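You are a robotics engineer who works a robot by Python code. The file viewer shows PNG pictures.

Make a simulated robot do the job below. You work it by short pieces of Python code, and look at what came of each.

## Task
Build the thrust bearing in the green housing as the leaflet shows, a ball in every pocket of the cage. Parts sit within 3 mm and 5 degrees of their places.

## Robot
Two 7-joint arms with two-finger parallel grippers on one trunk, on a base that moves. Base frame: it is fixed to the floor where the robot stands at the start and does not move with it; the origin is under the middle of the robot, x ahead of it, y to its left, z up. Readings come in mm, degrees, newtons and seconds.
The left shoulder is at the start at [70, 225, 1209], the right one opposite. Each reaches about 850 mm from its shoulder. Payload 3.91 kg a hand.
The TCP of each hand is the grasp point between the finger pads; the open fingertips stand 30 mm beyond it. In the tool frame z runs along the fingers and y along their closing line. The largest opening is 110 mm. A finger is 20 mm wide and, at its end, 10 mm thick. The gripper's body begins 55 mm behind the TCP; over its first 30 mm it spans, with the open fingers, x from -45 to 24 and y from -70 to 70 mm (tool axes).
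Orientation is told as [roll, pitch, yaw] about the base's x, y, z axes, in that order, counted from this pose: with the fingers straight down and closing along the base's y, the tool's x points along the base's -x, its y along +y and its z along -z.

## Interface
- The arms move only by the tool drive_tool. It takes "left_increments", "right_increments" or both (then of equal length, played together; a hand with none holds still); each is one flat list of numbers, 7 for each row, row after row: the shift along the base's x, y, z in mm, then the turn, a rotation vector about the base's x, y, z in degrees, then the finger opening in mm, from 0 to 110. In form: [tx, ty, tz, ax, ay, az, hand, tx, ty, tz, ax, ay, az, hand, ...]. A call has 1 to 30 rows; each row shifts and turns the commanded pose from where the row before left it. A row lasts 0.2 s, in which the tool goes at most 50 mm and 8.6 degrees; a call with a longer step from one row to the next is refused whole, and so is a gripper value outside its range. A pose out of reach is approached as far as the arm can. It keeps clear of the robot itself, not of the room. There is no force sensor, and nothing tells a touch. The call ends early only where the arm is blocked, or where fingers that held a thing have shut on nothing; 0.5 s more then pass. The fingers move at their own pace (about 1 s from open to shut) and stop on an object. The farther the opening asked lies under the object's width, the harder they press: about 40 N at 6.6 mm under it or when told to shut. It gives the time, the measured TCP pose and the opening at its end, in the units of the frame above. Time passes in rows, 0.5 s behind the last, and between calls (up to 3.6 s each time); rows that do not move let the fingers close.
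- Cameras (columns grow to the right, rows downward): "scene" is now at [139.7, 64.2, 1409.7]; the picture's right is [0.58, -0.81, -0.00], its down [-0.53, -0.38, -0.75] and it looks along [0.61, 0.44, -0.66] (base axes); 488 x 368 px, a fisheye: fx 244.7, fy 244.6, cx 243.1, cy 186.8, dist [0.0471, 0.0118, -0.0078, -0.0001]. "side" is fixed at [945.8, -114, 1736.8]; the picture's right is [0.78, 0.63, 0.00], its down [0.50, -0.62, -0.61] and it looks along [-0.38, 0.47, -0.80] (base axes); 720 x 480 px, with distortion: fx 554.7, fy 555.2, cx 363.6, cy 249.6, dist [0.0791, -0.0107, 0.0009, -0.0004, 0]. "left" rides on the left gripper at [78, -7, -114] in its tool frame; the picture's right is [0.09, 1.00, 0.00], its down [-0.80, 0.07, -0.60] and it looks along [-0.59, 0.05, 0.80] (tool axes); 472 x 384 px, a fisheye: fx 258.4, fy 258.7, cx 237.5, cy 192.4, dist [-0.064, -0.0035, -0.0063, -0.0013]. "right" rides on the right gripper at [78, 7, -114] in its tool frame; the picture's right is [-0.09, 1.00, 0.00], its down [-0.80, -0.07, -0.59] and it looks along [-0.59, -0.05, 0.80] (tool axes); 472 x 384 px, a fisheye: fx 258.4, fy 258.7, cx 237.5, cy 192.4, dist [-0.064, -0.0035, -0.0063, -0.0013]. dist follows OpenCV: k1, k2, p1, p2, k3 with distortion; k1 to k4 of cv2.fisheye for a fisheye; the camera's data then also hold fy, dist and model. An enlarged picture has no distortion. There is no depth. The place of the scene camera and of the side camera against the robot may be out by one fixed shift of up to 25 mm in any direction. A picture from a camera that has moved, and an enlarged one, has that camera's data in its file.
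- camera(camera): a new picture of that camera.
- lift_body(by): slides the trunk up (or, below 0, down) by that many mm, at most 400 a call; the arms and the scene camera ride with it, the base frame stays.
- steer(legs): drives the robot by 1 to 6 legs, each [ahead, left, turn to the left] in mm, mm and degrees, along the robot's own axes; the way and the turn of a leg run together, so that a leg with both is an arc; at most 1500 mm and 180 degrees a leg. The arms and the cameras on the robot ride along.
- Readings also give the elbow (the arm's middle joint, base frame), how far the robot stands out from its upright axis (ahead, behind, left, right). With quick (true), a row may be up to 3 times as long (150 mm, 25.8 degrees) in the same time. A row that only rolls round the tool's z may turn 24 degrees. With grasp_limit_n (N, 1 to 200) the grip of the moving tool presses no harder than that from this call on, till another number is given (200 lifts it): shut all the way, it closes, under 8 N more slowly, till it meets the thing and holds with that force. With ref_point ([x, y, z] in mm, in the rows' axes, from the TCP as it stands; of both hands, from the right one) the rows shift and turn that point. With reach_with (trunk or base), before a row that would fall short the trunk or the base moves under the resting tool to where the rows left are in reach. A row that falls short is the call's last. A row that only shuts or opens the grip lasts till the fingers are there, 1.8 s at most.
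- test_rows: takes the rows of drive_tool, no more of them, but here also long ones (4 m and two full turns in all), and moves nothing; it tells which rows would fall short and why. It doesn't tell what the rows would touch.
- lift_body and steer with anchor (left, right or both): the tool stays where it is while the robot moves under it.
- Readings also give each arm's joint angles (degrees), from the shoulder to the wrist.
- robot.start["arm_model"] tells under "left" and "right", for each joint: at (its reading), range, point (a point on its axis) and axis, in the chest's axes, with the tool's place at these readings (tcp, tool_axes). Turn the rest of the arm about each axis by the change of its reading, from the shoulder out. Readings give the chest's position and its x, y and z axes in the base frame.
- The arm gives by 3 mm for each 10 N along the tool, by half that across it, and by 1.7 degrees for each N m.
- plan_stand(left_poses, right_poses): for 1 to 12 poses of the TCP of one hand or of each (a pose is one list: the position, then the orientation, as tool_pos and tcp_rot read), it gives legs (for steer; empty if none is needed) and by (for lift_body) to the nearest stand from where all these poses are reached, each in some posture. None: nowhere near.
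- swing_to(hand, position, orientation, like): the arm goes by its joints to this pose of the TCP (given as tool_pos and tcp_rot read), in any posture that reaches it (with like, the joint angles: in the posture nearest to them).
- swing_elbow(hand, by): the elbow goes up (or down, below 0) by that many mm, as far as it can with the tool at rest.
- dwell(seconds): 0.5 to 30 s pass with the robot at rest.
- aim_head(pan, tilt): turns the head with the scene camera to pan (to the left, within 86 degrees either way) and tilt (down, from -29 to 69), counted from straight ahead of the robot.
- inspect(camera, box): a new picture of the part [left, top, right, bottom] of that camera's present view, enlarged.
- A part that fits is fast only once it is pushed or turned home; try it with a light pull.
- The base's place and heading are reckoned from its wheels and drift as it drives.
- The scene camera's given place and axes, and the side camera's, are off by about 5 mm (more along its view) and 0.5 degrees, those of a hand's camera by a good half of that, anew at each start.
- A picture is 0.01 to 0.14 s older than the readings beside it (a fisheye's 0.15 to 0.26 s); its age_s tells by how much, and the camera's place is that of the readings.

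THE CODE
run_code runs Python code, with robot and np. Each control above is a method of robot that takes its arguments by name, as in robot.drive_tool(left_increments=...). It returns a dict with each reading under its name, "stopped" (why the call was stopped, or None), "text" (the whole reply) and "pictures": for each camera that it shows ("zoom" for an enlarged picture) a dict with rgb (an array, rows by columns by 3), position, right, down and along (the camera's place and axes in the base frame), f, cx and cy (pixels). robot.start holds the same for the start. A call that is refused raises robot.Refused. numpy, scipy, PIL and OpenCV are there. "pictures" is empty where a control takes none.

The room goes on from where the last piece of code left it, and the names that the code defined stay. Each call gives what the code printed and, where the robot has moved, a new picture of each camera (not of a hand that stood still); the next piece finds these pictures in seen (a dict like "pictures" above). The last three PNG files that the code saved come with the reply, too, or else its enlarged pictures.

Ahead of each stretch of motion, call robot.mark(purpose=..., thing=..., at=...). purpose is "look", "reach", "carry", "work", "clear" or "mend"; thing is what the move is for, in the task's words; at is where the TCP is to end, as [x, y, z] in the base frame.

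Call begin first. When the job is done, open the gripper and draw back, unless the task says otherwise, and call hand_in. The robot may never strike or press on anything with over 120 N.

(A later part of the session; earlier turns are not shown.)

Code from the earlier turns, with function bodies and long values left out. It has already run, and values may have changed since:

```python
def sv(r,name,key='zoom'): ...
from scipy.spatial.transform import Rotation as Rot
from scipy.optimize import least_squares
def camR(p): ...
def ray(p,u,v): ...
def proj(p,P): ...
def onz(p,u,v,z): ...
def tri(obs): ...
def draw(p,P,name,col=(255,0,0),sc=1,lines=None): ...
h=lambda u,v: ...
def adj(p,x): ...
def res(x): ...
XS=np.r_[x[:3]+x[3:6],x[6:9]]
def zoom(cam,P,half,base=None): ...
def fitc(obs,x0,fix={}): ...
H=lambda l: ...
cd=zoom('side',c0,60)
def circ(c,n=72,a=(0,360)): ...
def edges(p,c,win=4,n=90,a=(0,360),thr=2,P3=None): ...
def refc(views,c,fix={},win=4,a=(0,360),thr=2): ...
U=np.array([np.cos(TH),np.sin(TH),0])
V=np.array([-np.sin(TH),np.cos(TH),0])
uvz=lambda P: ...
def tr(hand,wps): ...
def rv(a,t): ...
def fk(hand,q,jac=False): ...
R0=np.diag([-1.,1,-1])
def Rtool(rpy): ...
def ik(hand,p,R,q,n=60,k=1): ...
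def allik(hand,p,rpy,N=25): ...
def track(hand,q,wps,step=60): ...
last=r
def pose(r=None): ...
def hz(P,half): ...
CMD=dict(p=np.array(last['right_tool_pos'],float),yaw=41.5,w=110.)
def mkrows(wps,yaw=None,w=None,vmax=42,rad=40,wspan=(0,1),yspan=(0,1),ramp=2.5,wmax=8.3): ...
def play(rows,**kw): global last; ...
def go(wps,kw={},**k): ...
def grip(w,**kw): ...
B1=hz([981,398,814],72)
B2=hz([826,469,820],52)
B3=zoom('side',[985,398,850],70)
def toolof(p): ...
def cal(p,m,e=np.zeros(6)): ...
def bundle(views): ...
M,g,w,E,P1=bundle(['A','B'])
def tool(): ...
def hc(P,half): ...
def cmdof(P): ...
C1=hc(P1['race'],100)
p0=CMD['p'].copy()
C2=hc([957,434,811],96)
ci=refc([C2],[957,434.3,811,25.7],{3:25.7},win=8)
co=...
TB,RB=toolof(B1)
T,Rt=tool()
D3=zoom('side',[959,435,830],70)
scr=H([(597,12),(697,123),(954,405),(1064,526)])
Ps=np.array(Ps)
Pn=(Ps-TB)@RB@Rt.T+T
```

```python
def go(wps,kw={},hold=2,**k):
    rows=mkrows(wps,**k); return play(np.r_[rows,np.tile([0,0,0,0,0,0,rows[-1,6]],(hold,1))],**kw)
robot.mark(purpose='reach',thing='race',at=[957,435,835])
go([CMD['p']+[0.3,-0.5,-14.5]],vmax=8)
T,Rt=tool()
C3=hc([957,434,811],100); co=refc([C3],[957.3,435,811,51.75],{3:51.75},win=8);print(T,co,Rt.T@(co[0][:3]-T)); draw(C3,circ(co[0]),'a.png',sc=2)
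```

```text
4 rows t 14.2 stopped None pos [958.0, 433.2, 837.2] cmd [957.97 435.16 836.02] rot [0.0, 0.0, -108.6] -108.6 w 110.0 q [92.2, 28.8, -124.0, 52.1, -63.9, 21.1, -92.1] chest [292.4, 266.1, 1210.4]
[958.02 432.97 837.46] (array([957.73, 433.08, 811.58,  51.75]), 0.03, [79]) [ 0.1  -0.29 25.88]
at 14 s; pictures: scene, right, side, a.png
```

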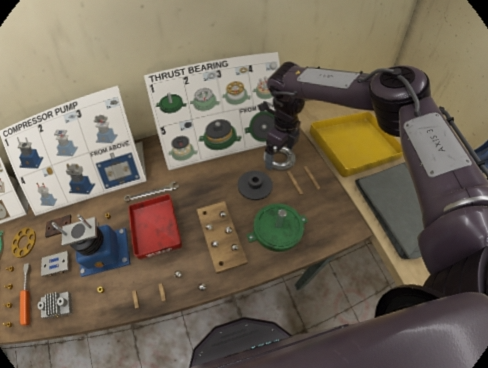

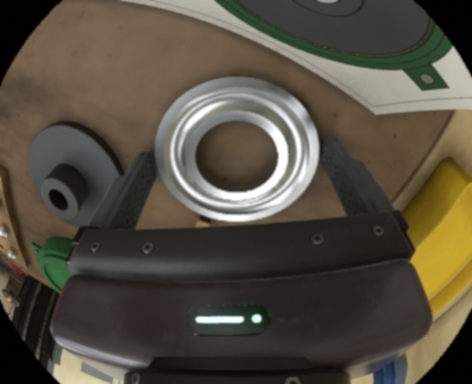

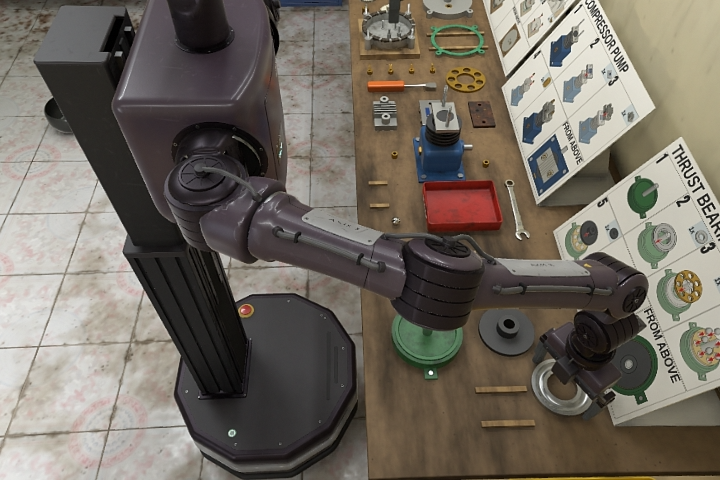

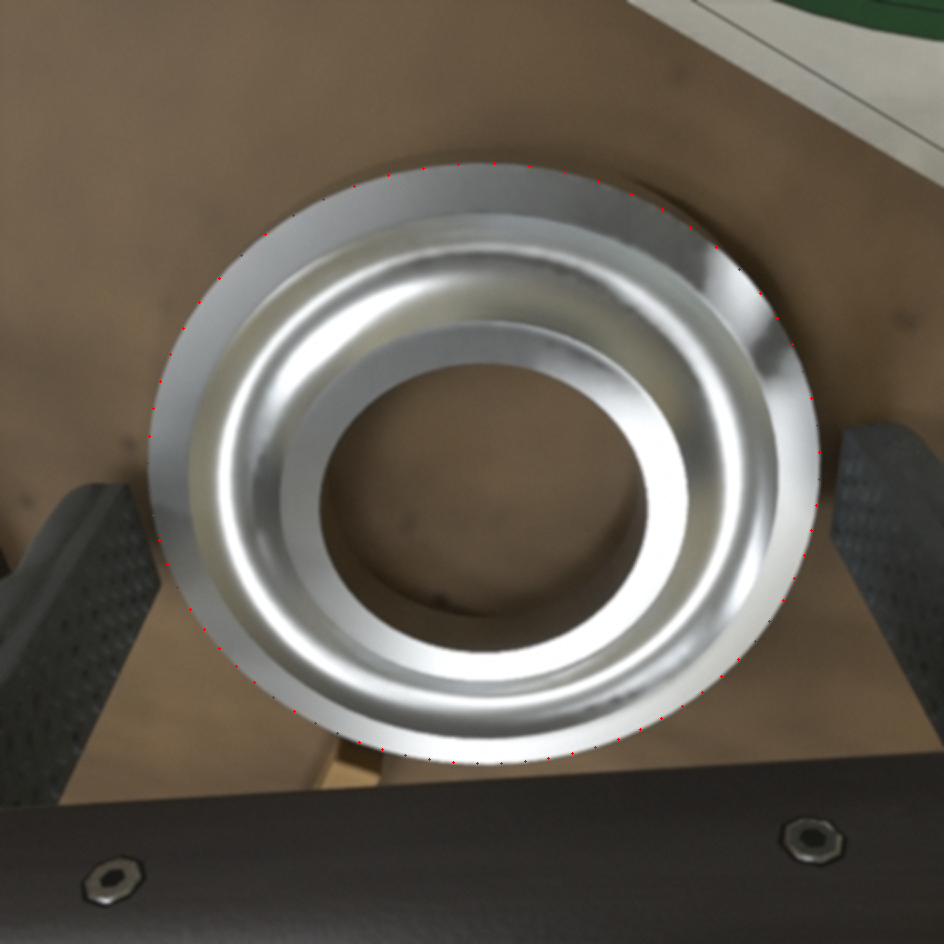

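```python
play([[0,0,-2.2,0,0,0,110],[0,0,0,0,0,0,92]])
T,Rt=tool()
C3=hc([957,434,811],100); co=refc([C3],[957.7,433,811.5,51.75],{3:51.75},win=8);print(T,co,Rt.T@(co[0][:3]-T)); draw(C3,circ(co[0]),'a.png',sc=2)
```

```text
2 rows t 14.9 stopped None pos [956.7, 434.4, 835.2] cmd [957.97 435.16 833.82] rot [-0.1, 0.0, -108.6] -108.6 w 103.7 q [91.8, 28.4, -124.1, 51.5, -63.7, 21.3, -92.2] chest [292.6, 266.2, 1210.4]
[957.48 434.83 833.71] (array([957.16, 434.22, 810.14,  51.75]), 0.04, [76]) [-0.65 -0.1  23.57]
at 15 s; pictures: scene, right, side, a.png
```

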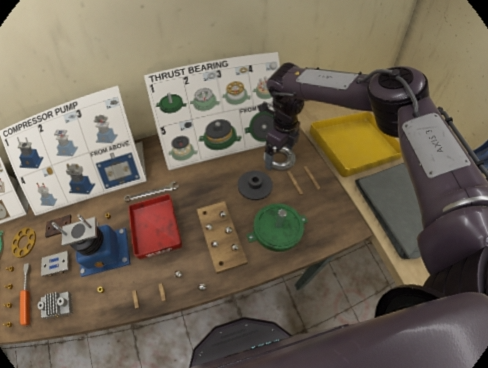

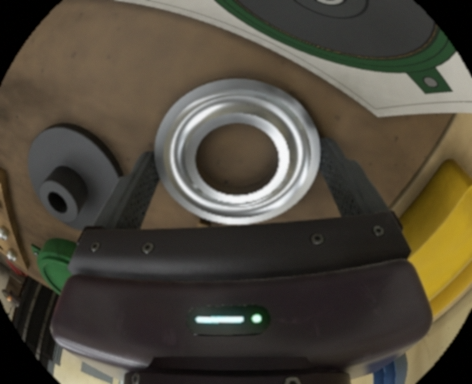

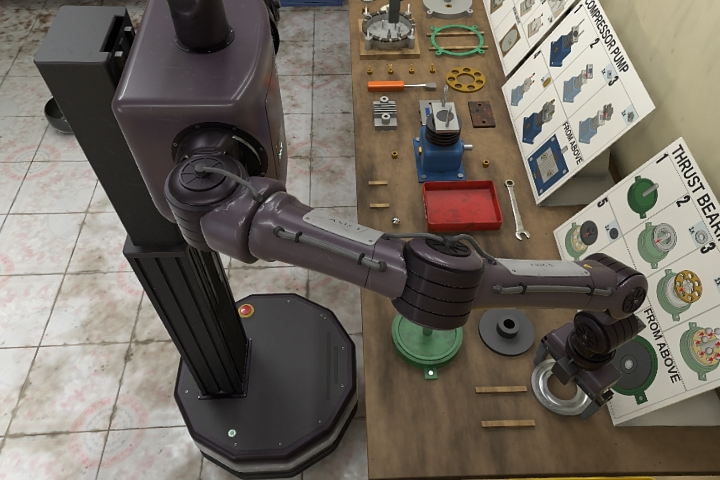

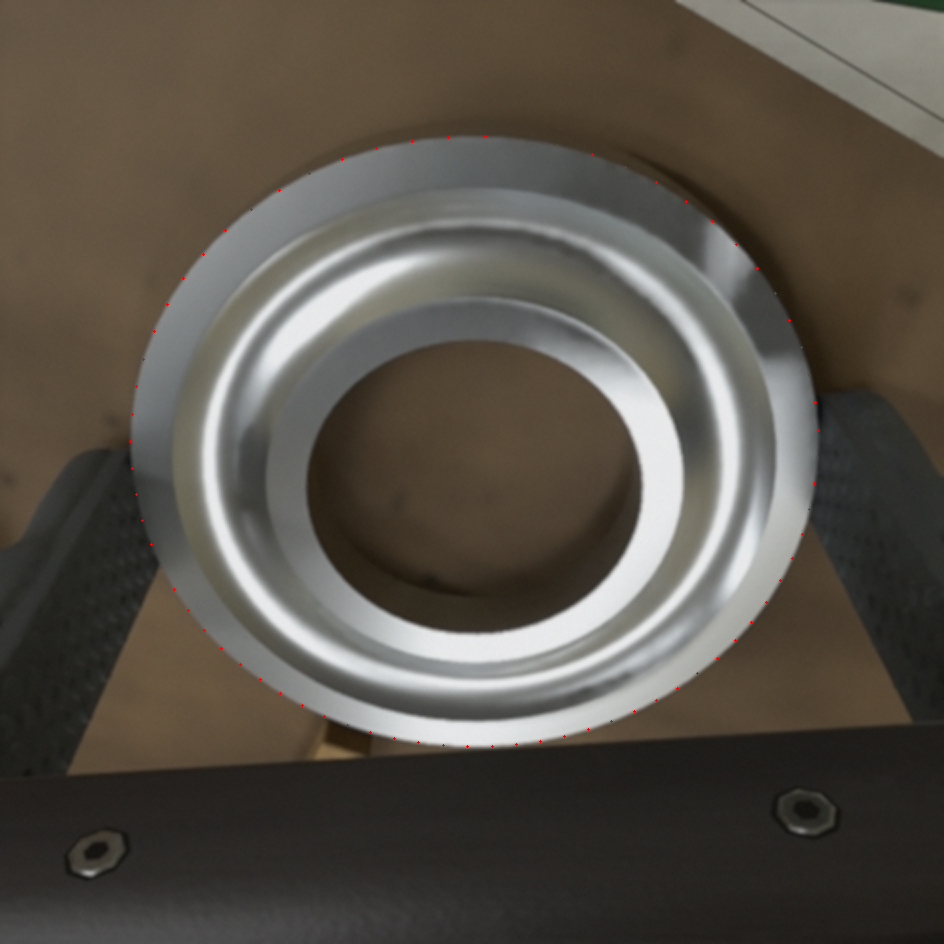

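```python
OFF=np.array([0.6,1.1,-0.4])
robot.mark(purpose='carry',thing='race',at=[713,365,855])
p0=CMD['p'].copy()
rows=mkrows([[p0[0],p0[1],880],cmdof([850,405,950]),cmdof([713.3,364.6,950]),cmdof([713.3,364.6,928])],vmax=32,rad=35,ramp=3.5)
play(np.r_[[[0,0,0,0,0,0,92]],rows,[[0,0,0,0,0,0,92]]*3])
T,Rt=tool()
C3=hc(T+Rt@[0,0,24],100); co=refc([C3],[*(T+Rt@[-.6,0,23.6]),51.75],{3:51.75},win=8);print(T,co,Rt.T@(co[0][:3]-T))
C4=hc([713,365,840],90);draw(C4,np.r_[circ([713.3,364.6,885.3,7.2],24),circ([713.3,364.6,825,59.6]),circ([713.3,364.6,821,65.6])],'a.png',sc=2)
```

```text
18 rows t 18.8 stopped None pos [712.0, 365.6, 928.6] cmd [713.9 365.7 927.6] rot [-0.1, 0.0, -108.6] -108.6 w 103.7 q [114.8, 50.9, -122.1, 125.0, -71.2, 5.6, -49.2] chest [291.0, 265.0, 1208.1]
[712.57 365.59 928.36] (array([712.31, 364.94, 904.69,  51.75]), 0.08, [74]) [-0.65 -0.01 23.67]
at 19 s; pictures: scene, right, side, a.png
```

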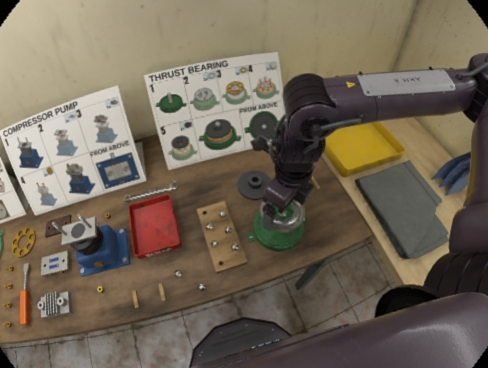

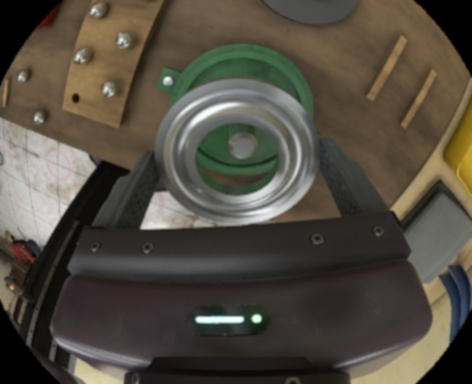

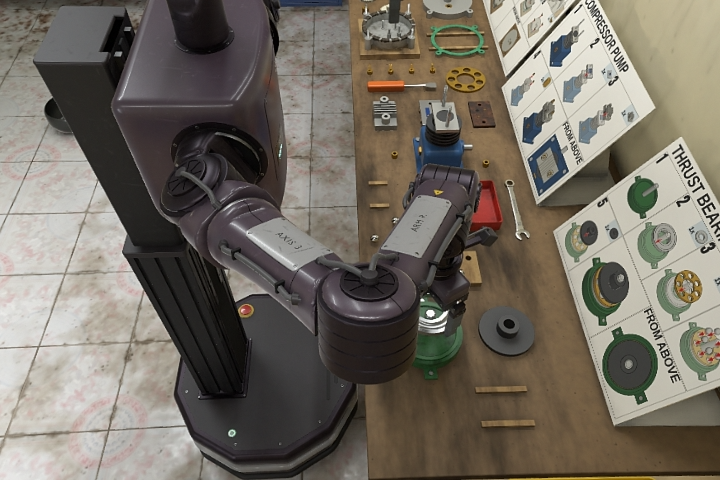

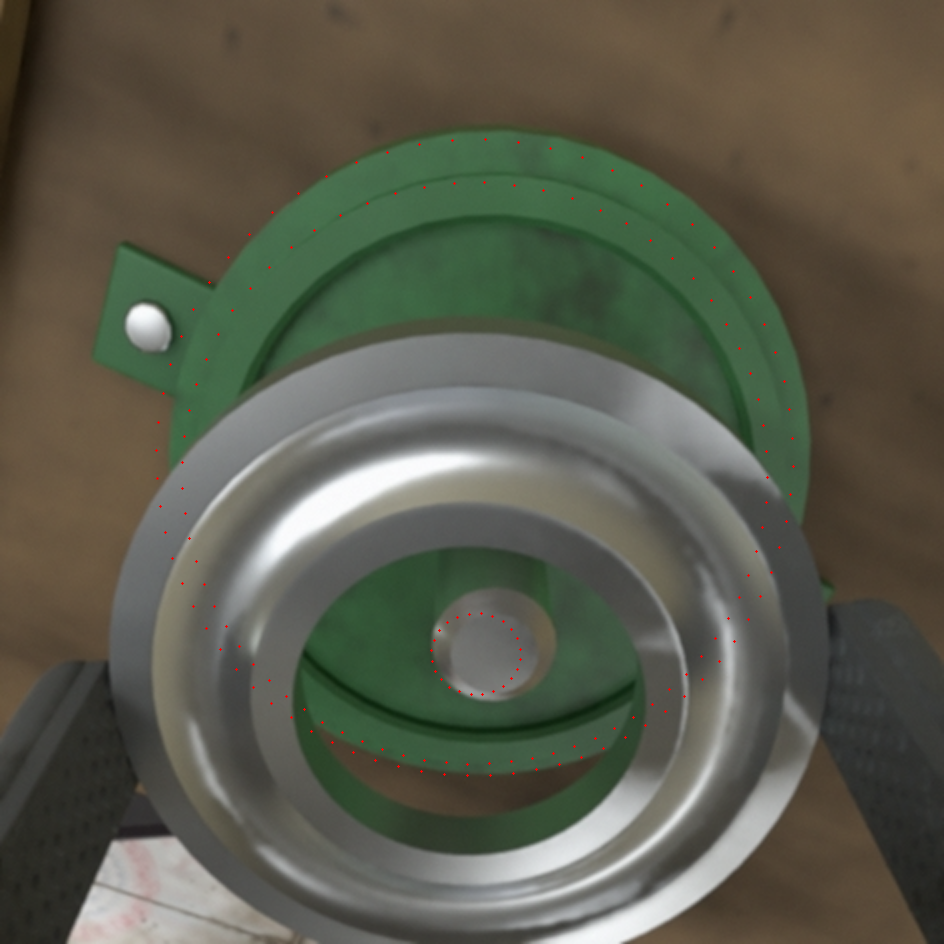

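```python
for z in (821,823):
    c,_=fitc([(C4,H([(170,450),(215,288),(330,175),(680,197),(785,335),(811,440),(490,774),(400,760),(590,753)]))],[716,364,z,65.6],{2:z}); print('body',c,_,refc([C4],c,{2:z},win=2))
    c,_=fitc([(C4,H([(431,640),(556,640),(494,587),(494,701)]))],[716,364,z+61,10],{2:z+61}); print('post',c,_,refc([C4],c,{2:z+61},win=2))
    c,_=fitc([(C4,H([(243,385),(330,262),(490,214),(650,265),(750,440),(490,743),(400,727),(600,718)]))],[716,364,z+4,53.6],{2:z+4}); print('rim in',c,_)
    c,_=fitc([(C4,H([(258,377),(340,264),(490,222),(640,268),(738,420),(490,729),(400,714),(600,705)]))],[716,364,z,52],{2:z}); print('floor in',c,_)
    print('s1',onz(C4,*h(147,327),z-14))
C5=hc([716,364.5,884],39); draw(C5,None,'a.png',sc=2)
C6=hc([620,480,820],62); draw(C6,[P1[k] for k in P1],'b.png',sc=2)
print(Rot.from_matrix(Rt@R0).as_euler('xyz',degrees=True))
```

```text
body [716.28 364.36 821.    65.64] 0.36 (array([716.37, 364.26, 821.  ,  65.88]), 0.06, [59])
post [715.93 363.34 882.    10.24] 0.0 (array([715.98, 363.36, 882.  ,  10.15]), 0.04, [87])
rim in [716.13 364.12 825.    54.25] 0.37
floor in [716.28 363.79 821.    52.91] 0.41
s1 [666.07 421.32 807.  ]
body [716.53 365.02 823.    65.04] 0.36 (array([716.62, 364.92, 823.  ,  65.28]), 0.06, [59])
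post [716.29 364.27 884.    10.12] 0.0 (array([716.34, 364.29, 884.  ,  10.02]), 0.04, [87])
rim in [716.39 364.8  827.    53.74] 0.36
floor in [716.54 364.46 823.    52.43] 0.41
s1 [666.74 421.45 809.  ]
[  -0.07   -0.11 -108.69]
at 19 s; pictures: a.png, b.png
```

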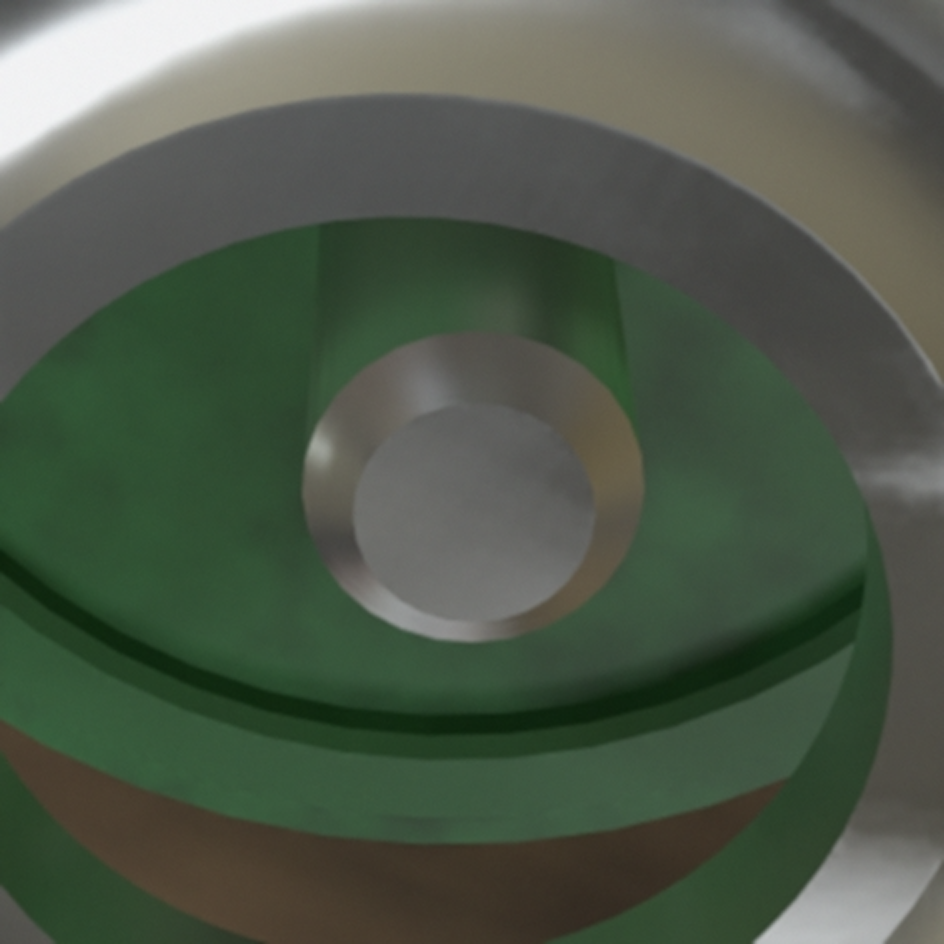

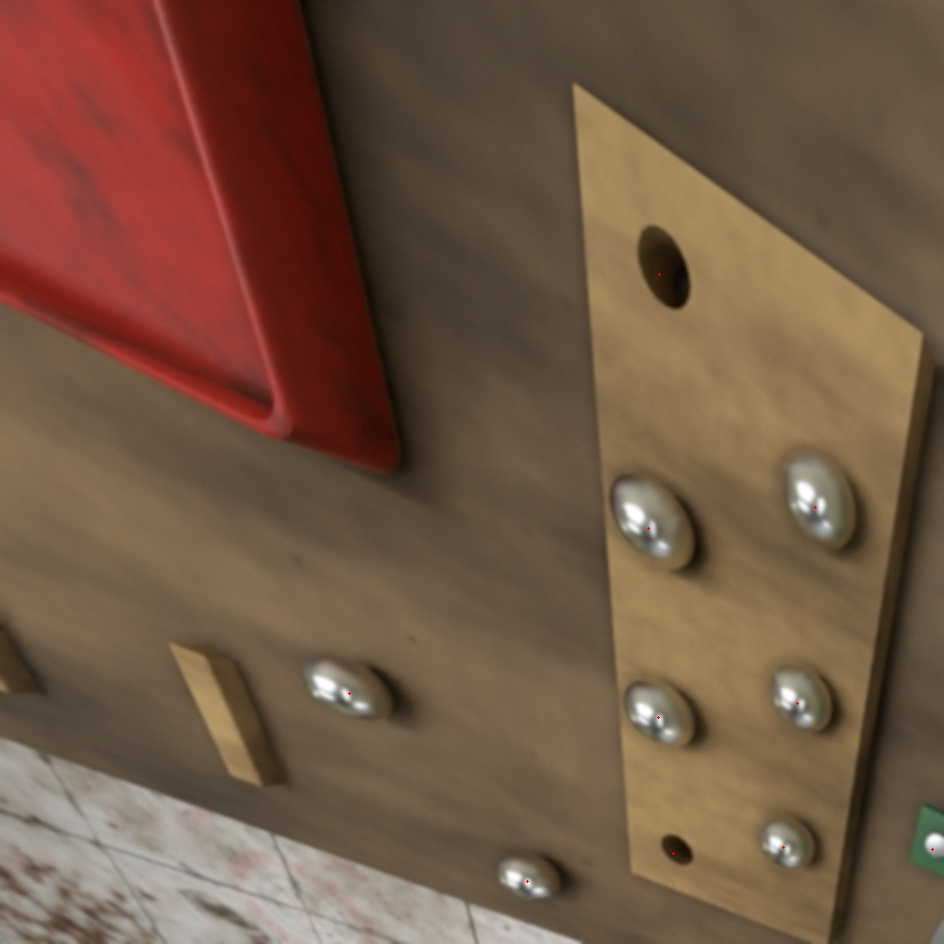

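```python
go([CMD['p']+[4.2,-0.3,-25],CMD['p']+[4.2,-0.3,-64]],vmax=18,hold=3)
T,Rt=tool()
C3=hc(T+Rt@[0,0,24],100); co=refc([C3],[*(T+Rt@[-.6,0,23.6]),51.75],{3:51.75},win=8);print(T,co,Rt.T@(co[0][:3]-T))
C4=hc([716.5,364.6,835],110);draw(C4,np.r_[circ([716.5,364.6,883.3,10],24),circ([716.5,364.6,822.3,10],24),circ([716.5,364.6,826.3,59.5]),circ([716.5,364.6,822.3,65.5])],'a.png',sc=2)
```

```text
9 rows t 20.7 stopped None pos [718.4, 363.8, 864.1] cmd [718.1 365.4 863.6] rot [0.0, 0.0, -108.6] -108.6 w 103.7 q [103.6, 50.0, -122.9, 119.6, -66.2, -3.2, -53.4] chest [290.9, 265.1, 1207.9]
[717.93 364.94 863.94] (array([717.67, 364.31, 840.41,  51.75]), 0.07, [75]) [-0.61 -0.03 23.53]
at 21 s; pictures: scene, right, side, a.png
```

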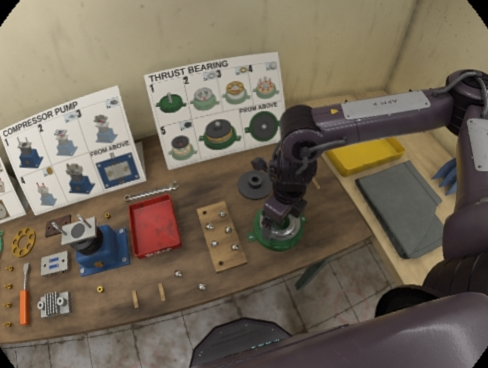

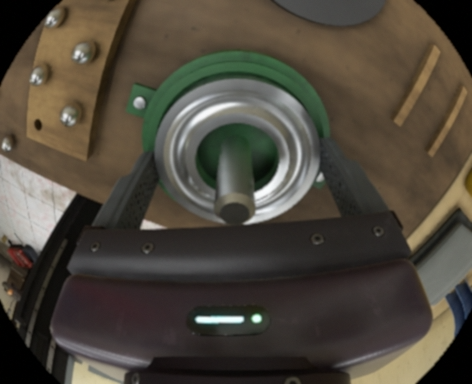

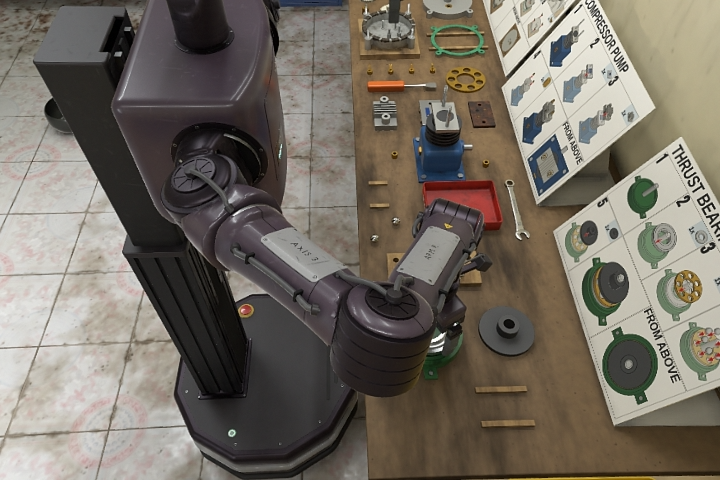

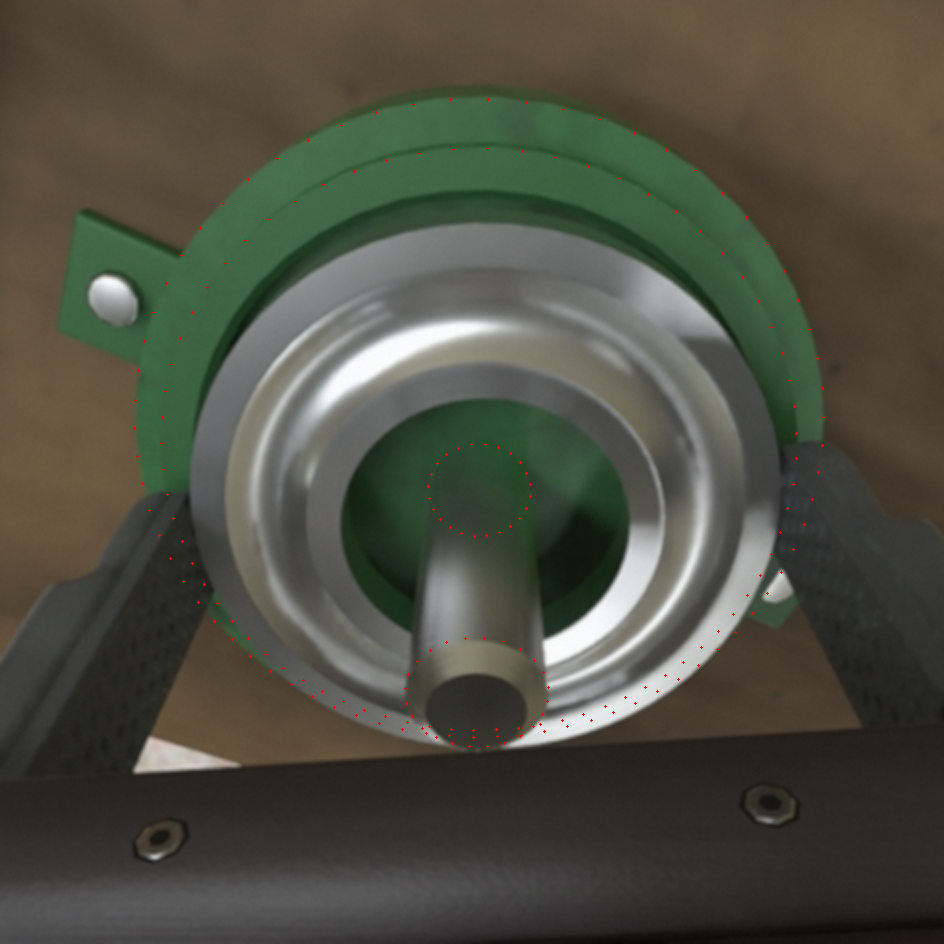

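```python
C5=hc([716.5,364.6,884],39)
for z in (822,823,824):
    print(z,refc([C4],[716.5,364.6,z,65.5],{2:z},win=3),refc([C4],[716.5,364.8,z+4,53.8],{2:z+4},win=2.5,a=(10,150)),refc([C5],[716.5,364.6,z+61,10],{2:z+61},win=8),refc([C5],[716.5,364.6,z+64,7],{2:z+64},win=8),sep='\n  ')
```

```text
822
  (array([716.67, 364.9 , 822.  ,  65.39]), 0.08, [45])
  (array([716.44, 364.47, 826.  ,  53.93]), 0.05, [80])
  (array([716.12, 363.82, 883.  ,  10.05]), 0.04, [61])
  (array([716.11, 363.78, 886.  ,   7.01]), 0.02, [76])
823
  (array([716.87, 365.32, 823.  ,  65.  ]), 0.09, [46])
  (array([716.66, 364.94, 827.  ,  53.58]), 0.04, [80])
  (array([716.47, 364.57, 884.  ,   9.96]), 0.05, [64])
  (array([716.48, 364.59, 887.  ,   6.93]), 0.02, [75])
824
  (array([716.43, 364.62, 824.  ,  65.72]), 0.19, [34])
  (array([716.89, 365.45, 828.  ,  53.2 ]), 0.05, [79])
  (array([716.82, 365.35, 885.  ,   9.86]), 0.05, [66])
  (array([716.85, 365.4 , 888.  ,   6.86]), 0.02, [73])
at 21 s; pictures: 125_zoom.png
```

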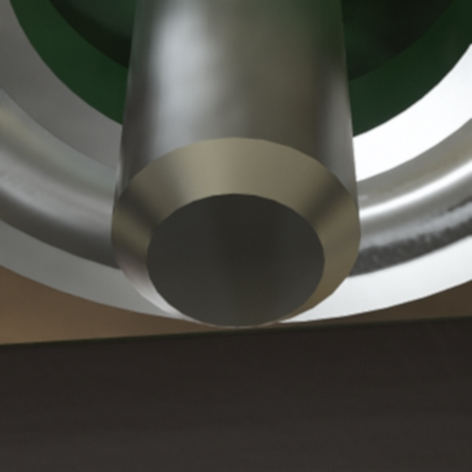

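```python
play([[-1.15,.25,-2,0,0,0,92],[0,0,-3.5,0,0,0,92],[0,0,-2.9,0,0,0,92]]+[[0,0,0,0,0,0,92]]*2)
def chk(rtop=51.75,tz=23.6):
    T,Rt=tool()
    C3=hc(T+Rt@[0,0,24],112); co=refc([C3],[*(T+Rt@[-.6,0,tz]),rtop],{3:rtop},win=6);print(T,co,Rt.T@(co[0][:3]-T))
    b=refc([C3],[716.5,364.6,822.3,65.3],{3:65.3},win=4);print('body',b)
    draw(C3,np.r_[circ(co[0]),circ(b[0])],'a.png',sc=2)
chk()
draw(zoom('scene',[718,365,840],36),None,'b.png',sc=2)
```

```text
5 rows t 21.8 stopped None pos [716.2, 363.2, 856.9] cmd [716.95 365.65 855.2 ] rot [0.0, 0.0, -108.6] -108.6 w 103.7 q [102.5, 49.6, -123.2, 119.2, -65.4, -4.2, -53.5] chest [290.9, 265.1, 1207.9]
[714.87 364.81 855.74] (array([714.67, 364.23, 832.06,  51.75]), 0.07, [75]) [-0.63  0.   23.68]
body (array([715.22, 365.09, 821.23,  65.3 ]), 0.06, [60])
at 22 s; pictures: scene, right, side, a.png, b.png
```

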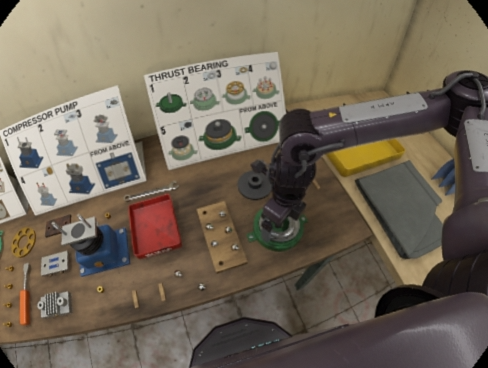

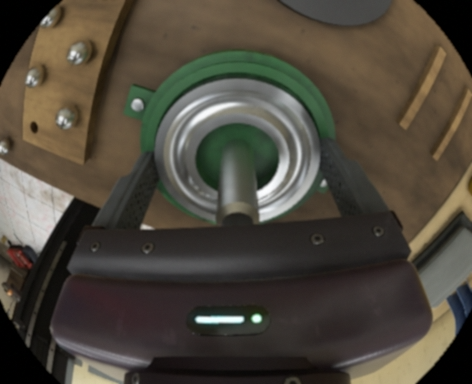

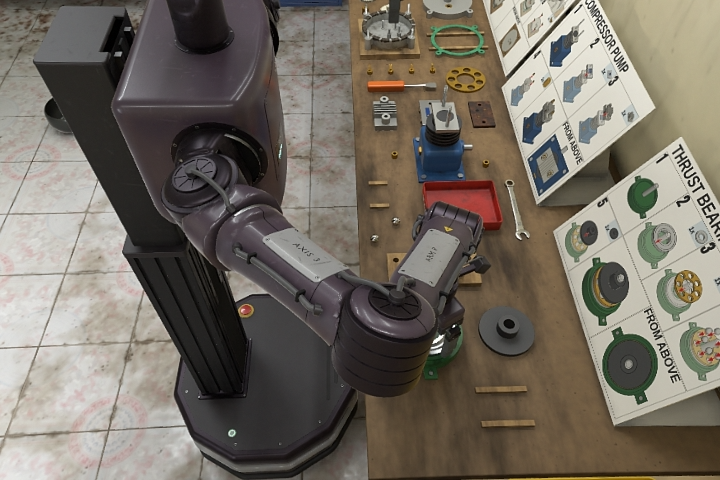

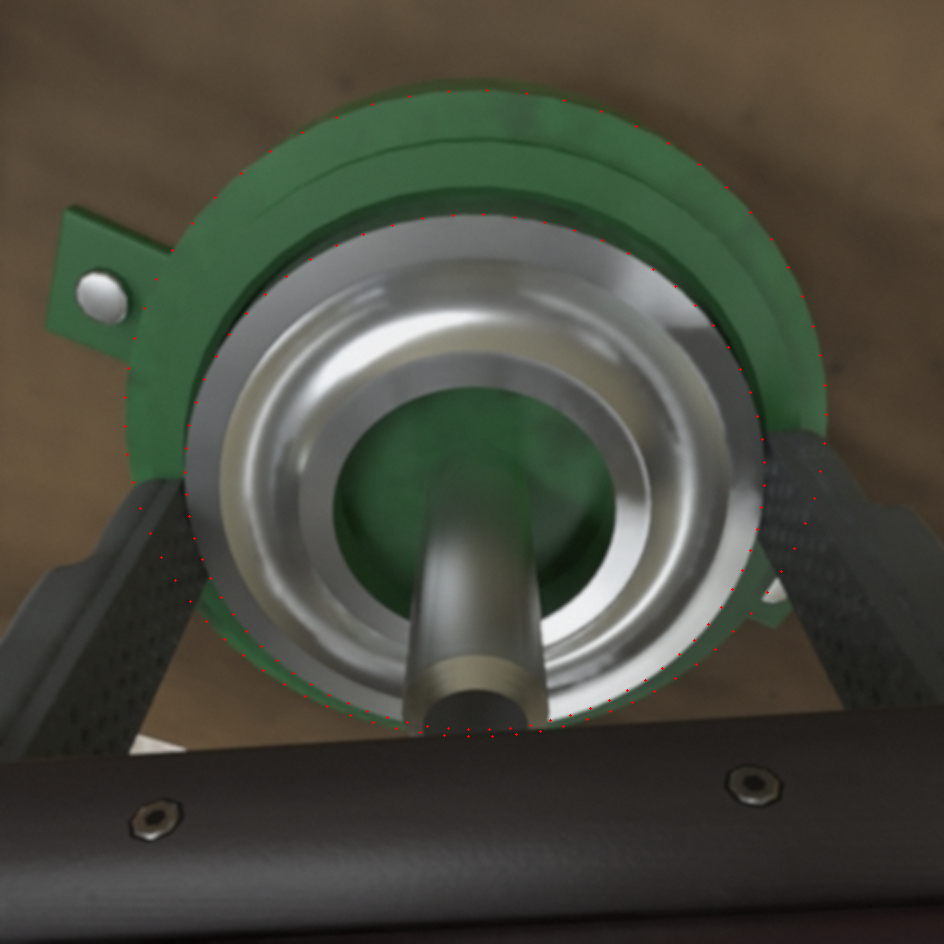

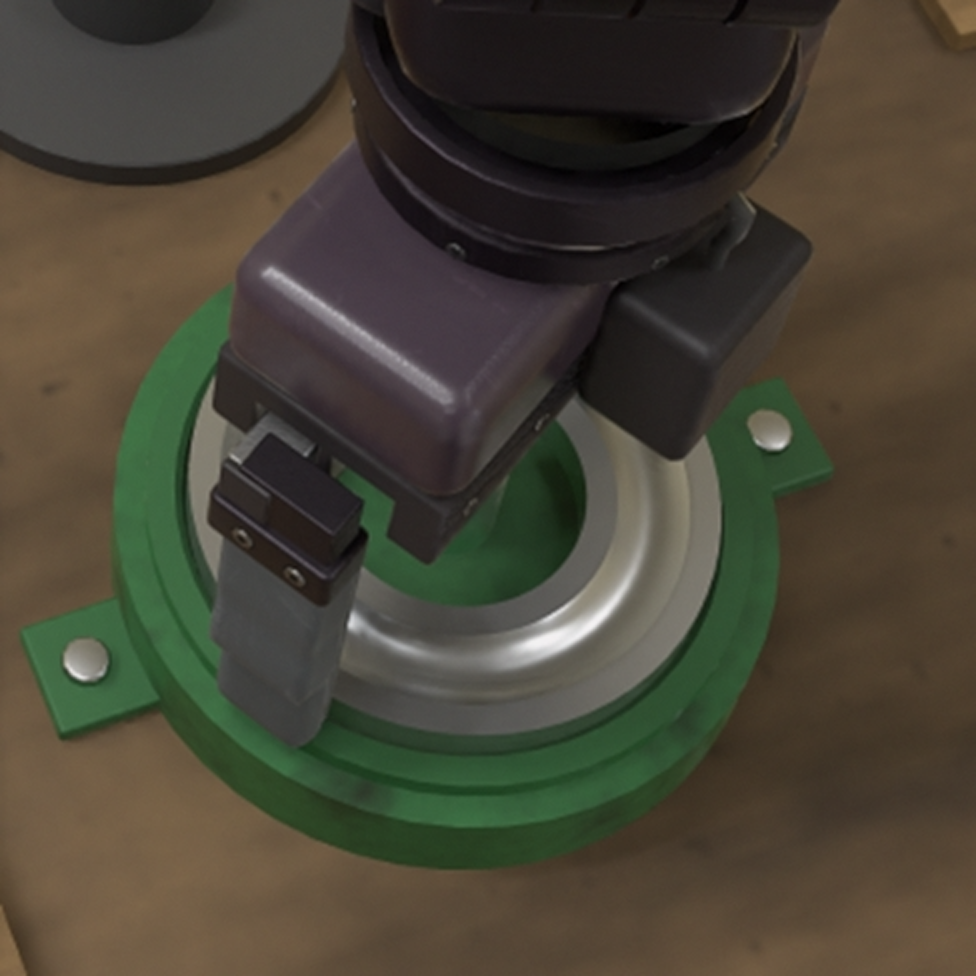

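```python
robot.mark(purpose='clear',thing='race',at=[740,400,1090])
play([[0,0,0,0,0,0,110]]*3)
chk(tz=24)
def refc3(p,c,win=3):
    uv=edges(p,c,win); R_=[ray(p,*q) for q in uv]; o=R_[0][0]; D=np.array([d for _,d in R_])
    def r(x):
        n=np.array([x[3],x[4],1]);t=((x[:3]-o)@n)/(D@n);return np.linalg.norm(o+D*t[:,None]-x[:3],axis=1)-c[3]
    s=least_squares(r,np.r_[c[:3],0,0],loss='cauchy',f_scale=.1);return s.x[:3],np.degrees(s.x[3:])
T,Rt=tool();C3=hc(T+Rt@[0,0,24],112)
print(refc3(C3,refc([C3],[*(T+Rt@[-.6,0,24]),51.75],{3:51.75},win=6)[0]),refc3(C3,refc([C3],[*(T+Rt@[0,0,34.5]),65.3],{3:65.3},win=4)[0]))
```

```text
3 rows t 23.0 stopped None pos [716.5, 365.3, 858.3] cmd [716.95 365.65 855.2 ] rot [0.0, 0.0, -108.6] -108.6 w 109.8 q [102.4, 49.4, -123.1, 119.1, -65.4, -4.2, -53.5] chest [291.1, 265.9, 1209.6]
[714.92 365.57 856.84] (array([715.24, 364.21, 832.79,  51.75]), 0.05, [75]) [-1.17  0.73 24.06]
body (array([715.76, 365.05, 822.39,  65.3 ]), 0.07, [59])
(array([715.22, 364.22, 832.79]), array([-0.05,  0.02])) (array([715.75, 365.06, 822.43]), array([-0.05, -0.04]))
at 23 s; pictures: scene, right, side, a.png
```

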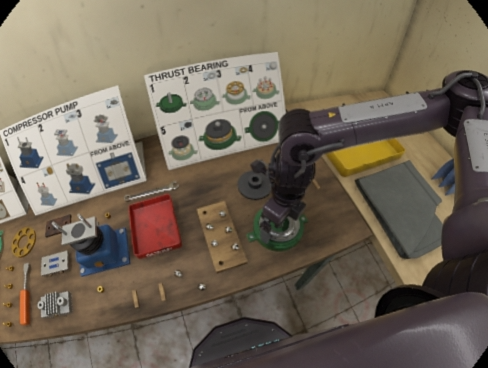

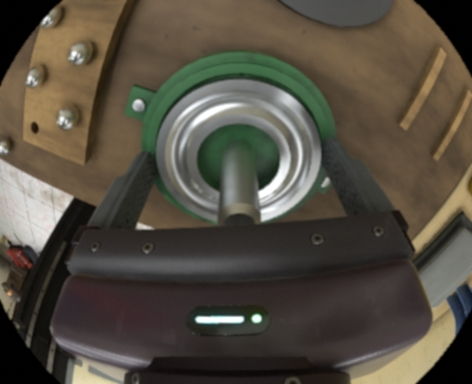

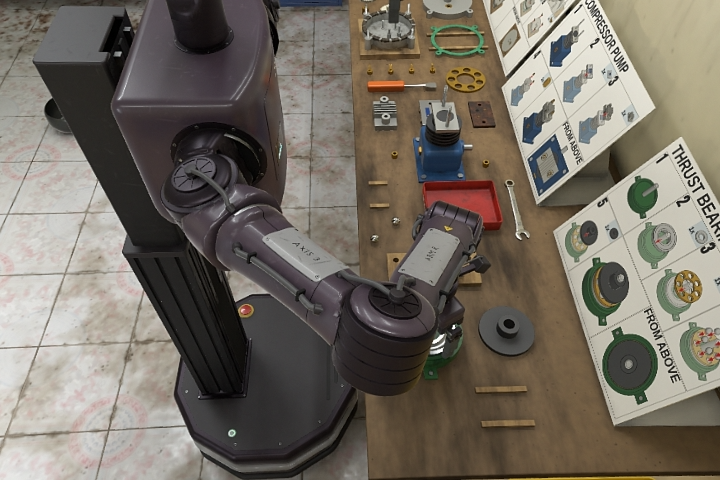

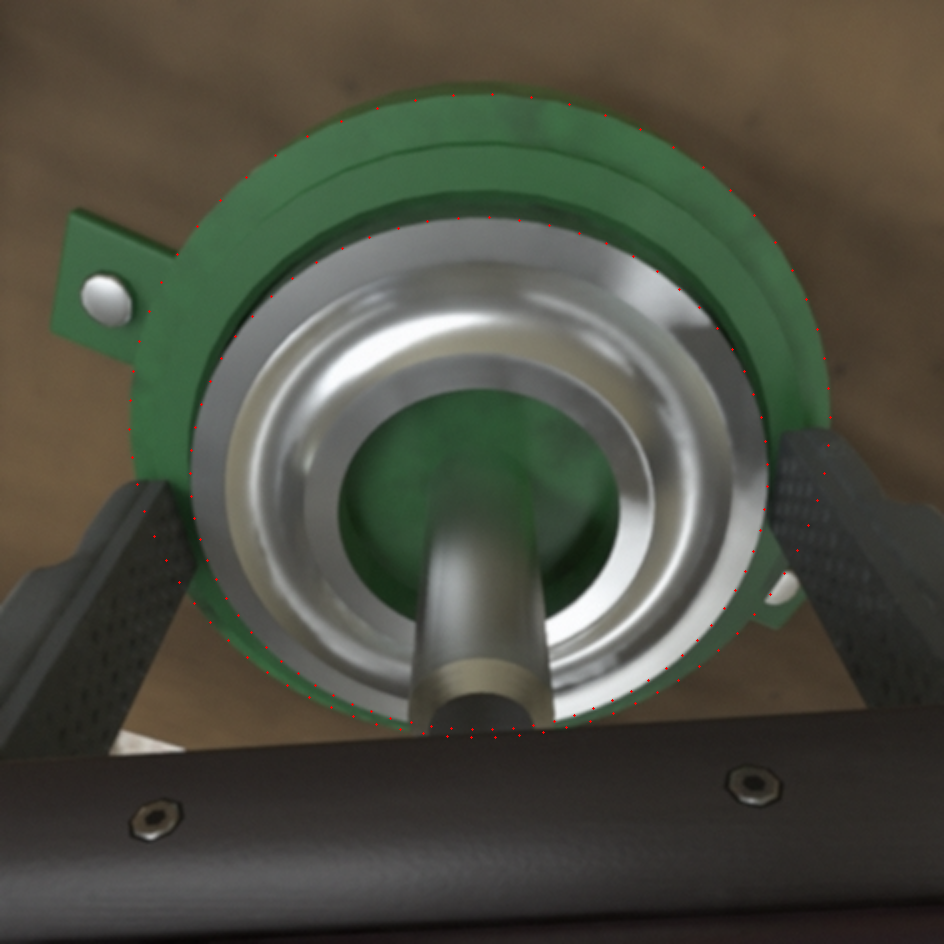

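```python
print([uvz(onz(cd,*h(*q),808)) for q in [(762,747),(1015,742),(380,578),(915,180),(729,476)]])
zz=zoom('scene',[480,760,930],50); draw(zz,[onz(cd,*h(545,800),z) for z in range(900,1061,20)]+[onz(cd,*h(498,555),z) for z in range(900,1061,20)],'a.png',sc=2)
p0=CMD['p'].copy()
go([[p0[0],p0[1],950],U*830+V*-140+[0,0,1090]],vmax=45,rad=50,hold=0)
```

```text
[array([962.98, 484.61, 808.  ]), array([1018.41,  484.74,  808.  ]), array([886.56, 546.34, 808.  ]), array([1030.77,  694.97,  808.  ]), array([969.89, 581.39, 808.  ])]
9 rows t 25.3 stopped None pos [714.7, 440.9, 1090.2] cmd [ 715.95  442.62 1090.  ] rot [0.0, -0.1, -108.6] -108.6 w 109.8 q [140.1, 33.1, -123.6, 112.2, -72.0, 36.3, -47.3] chest [290.8, 266.2, 1209.6]
at 25 s; pictures: scene, right, side, a.png
```

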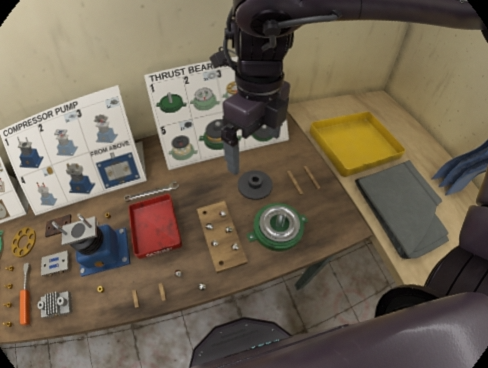

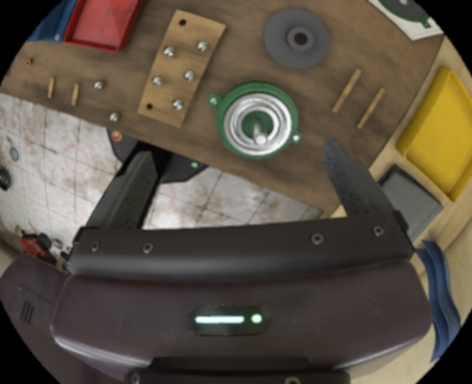

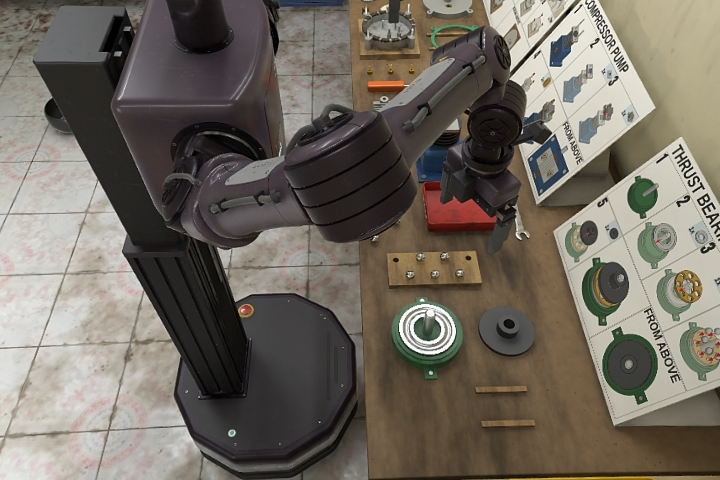

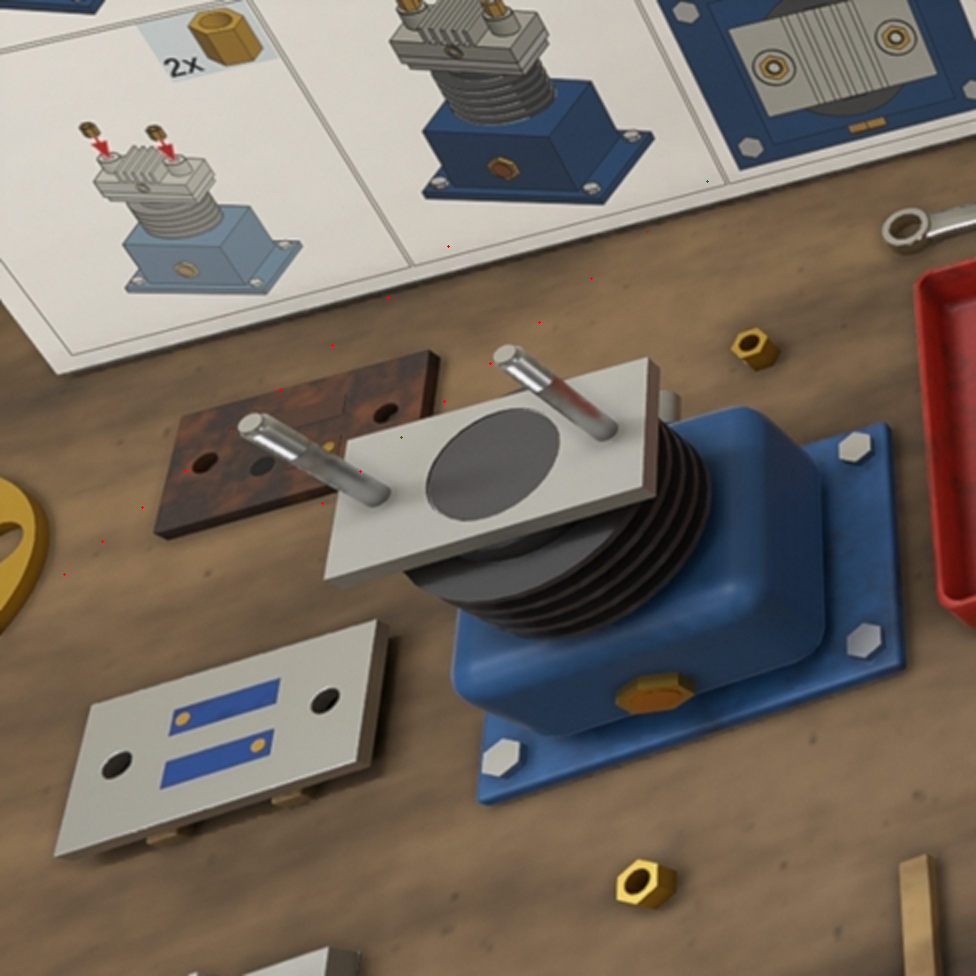

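```python
robot.mark(purpose='reach',thing='cage',at=[343,1071,835])
def steer(legs):
    global last
    b0=np.array(last['robot x, y, heading']); r=robot.steer(legs=legs); last=r; b1=np.array(r['robot x, y, heading'])
    Rz=Rot.from_euler('z',b1[2]-b0[2],degrees=True).as_matrix()
    CMD['p']=Rz@(CMD['p']-[b0[0],b0[1],0])+[b1[0],b1[1],0]; CMD['yaw']+=b1[2]-b0[2]
    print(r['text'],CMD)
steer([[0,600,0]])
```

```text
time: 29.1
left_tool_pos: [-93.0, 1212.6, 1157.7]
left_tcp_rot: [0.0, 0.1, 41.4]
left_width: 109.8
left_joint angles: [10.5, 131.6, 7.7, 119.5, -83.5, 44.9, 121.1]
left_elbow: [-357.8, 1070.0, 1409.5]
right_tool_pos: [325.3, 879.7, 1091.8]
right_tcp_rot: [-0.2, -0.1, -108.7]
right_width: 109.8
right_joint angles: [140.1, 33.1, -123.6, 112.2, -72.1, 36.3, -47.3]
right_elbow: [328.1, 583.6, 1402.0]
trunk travel left (down, up): [-704.0, 236.0]
robot x, y, heading: [-106.2, 701.7, 41.6]
stands out: [535.0, 265.0, 527.0, 451.0]
chest position: [-98.7, 702.4, 1207.9]
chest axes: [[0.7491, 0.6625, -0.003], [-0.6625, 0.7491, 0.0003], [0.0024, 0.0018, 1.0]]
head pan, tilt: [-20.0, 54.1] {'p': array([ 324.6 ,  884.18, 1090.  ]), 'yaw': np.float64(-108.29999999999998), 'w': np.float64(110.0)}
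at 29 s; pictures: scene, right, left, side
```

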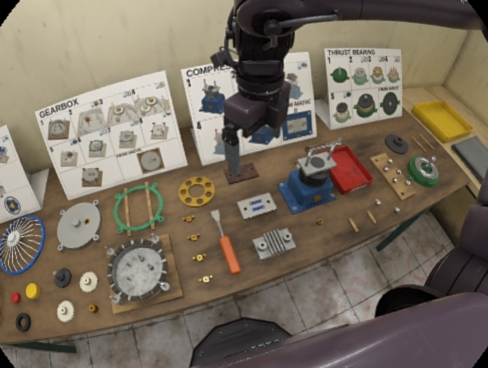

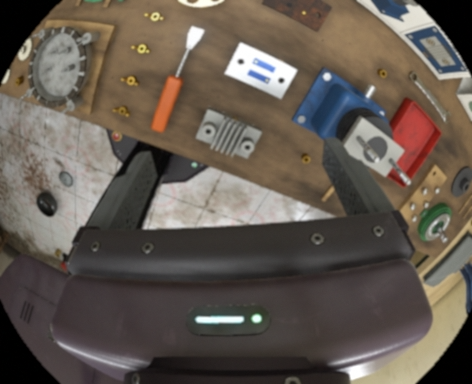

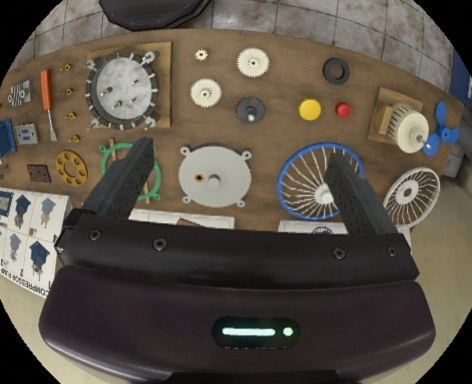

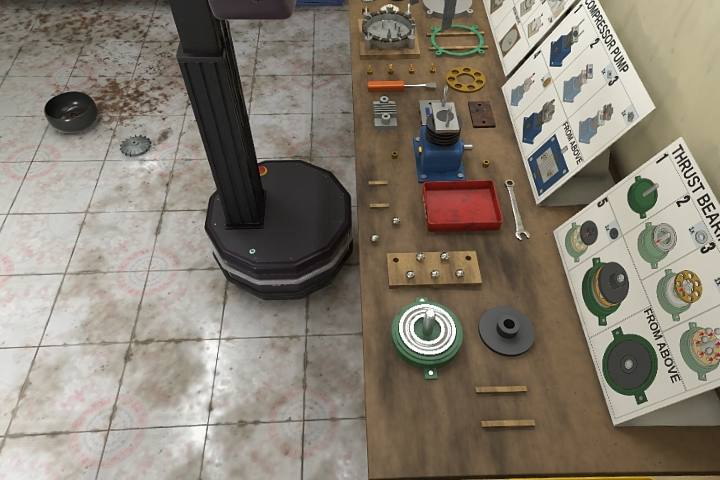

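```python
CMD['p']=np.array([325.3,880.5,1091]);CMD['yaw']=-108.65
c0=onz(adj(seen['scene'],XS),196.5,191,808)
z1=zoom('scene',c0,30); print(refc([z1],[*c0,52.5],{2:808},win=8),refc([z1],[*c0,24.5],{2:808},win=6)); draw(z1,None,'a.png',sc=2)
c0=onz(seen['left'],71,168,808); z2=zoom('left',c0,30); print(refc([z2],[*c0,52.5],{2:808},win=8)); draw(z2,None,'b.png')
print(onz(cal(seen['right'],M),204,32,812),onz(adj(seen['scene'],XS),218,209.5,812))
```

```text
(array([ 350.64, 1060.84,  808.  ,   52.76]), 0.11, [90]) (array([ 350.61, 1060.8 ,  808.  ,   24.76]), 0.06, [85])
(array([ 344.79, 1060.84,  808.  ,   52.01]), 0.73, [51])
[311.08 971.47 812.  ] [315.39 974.75 812.  ]
at 29 s; pictures: a.png, b.png
```

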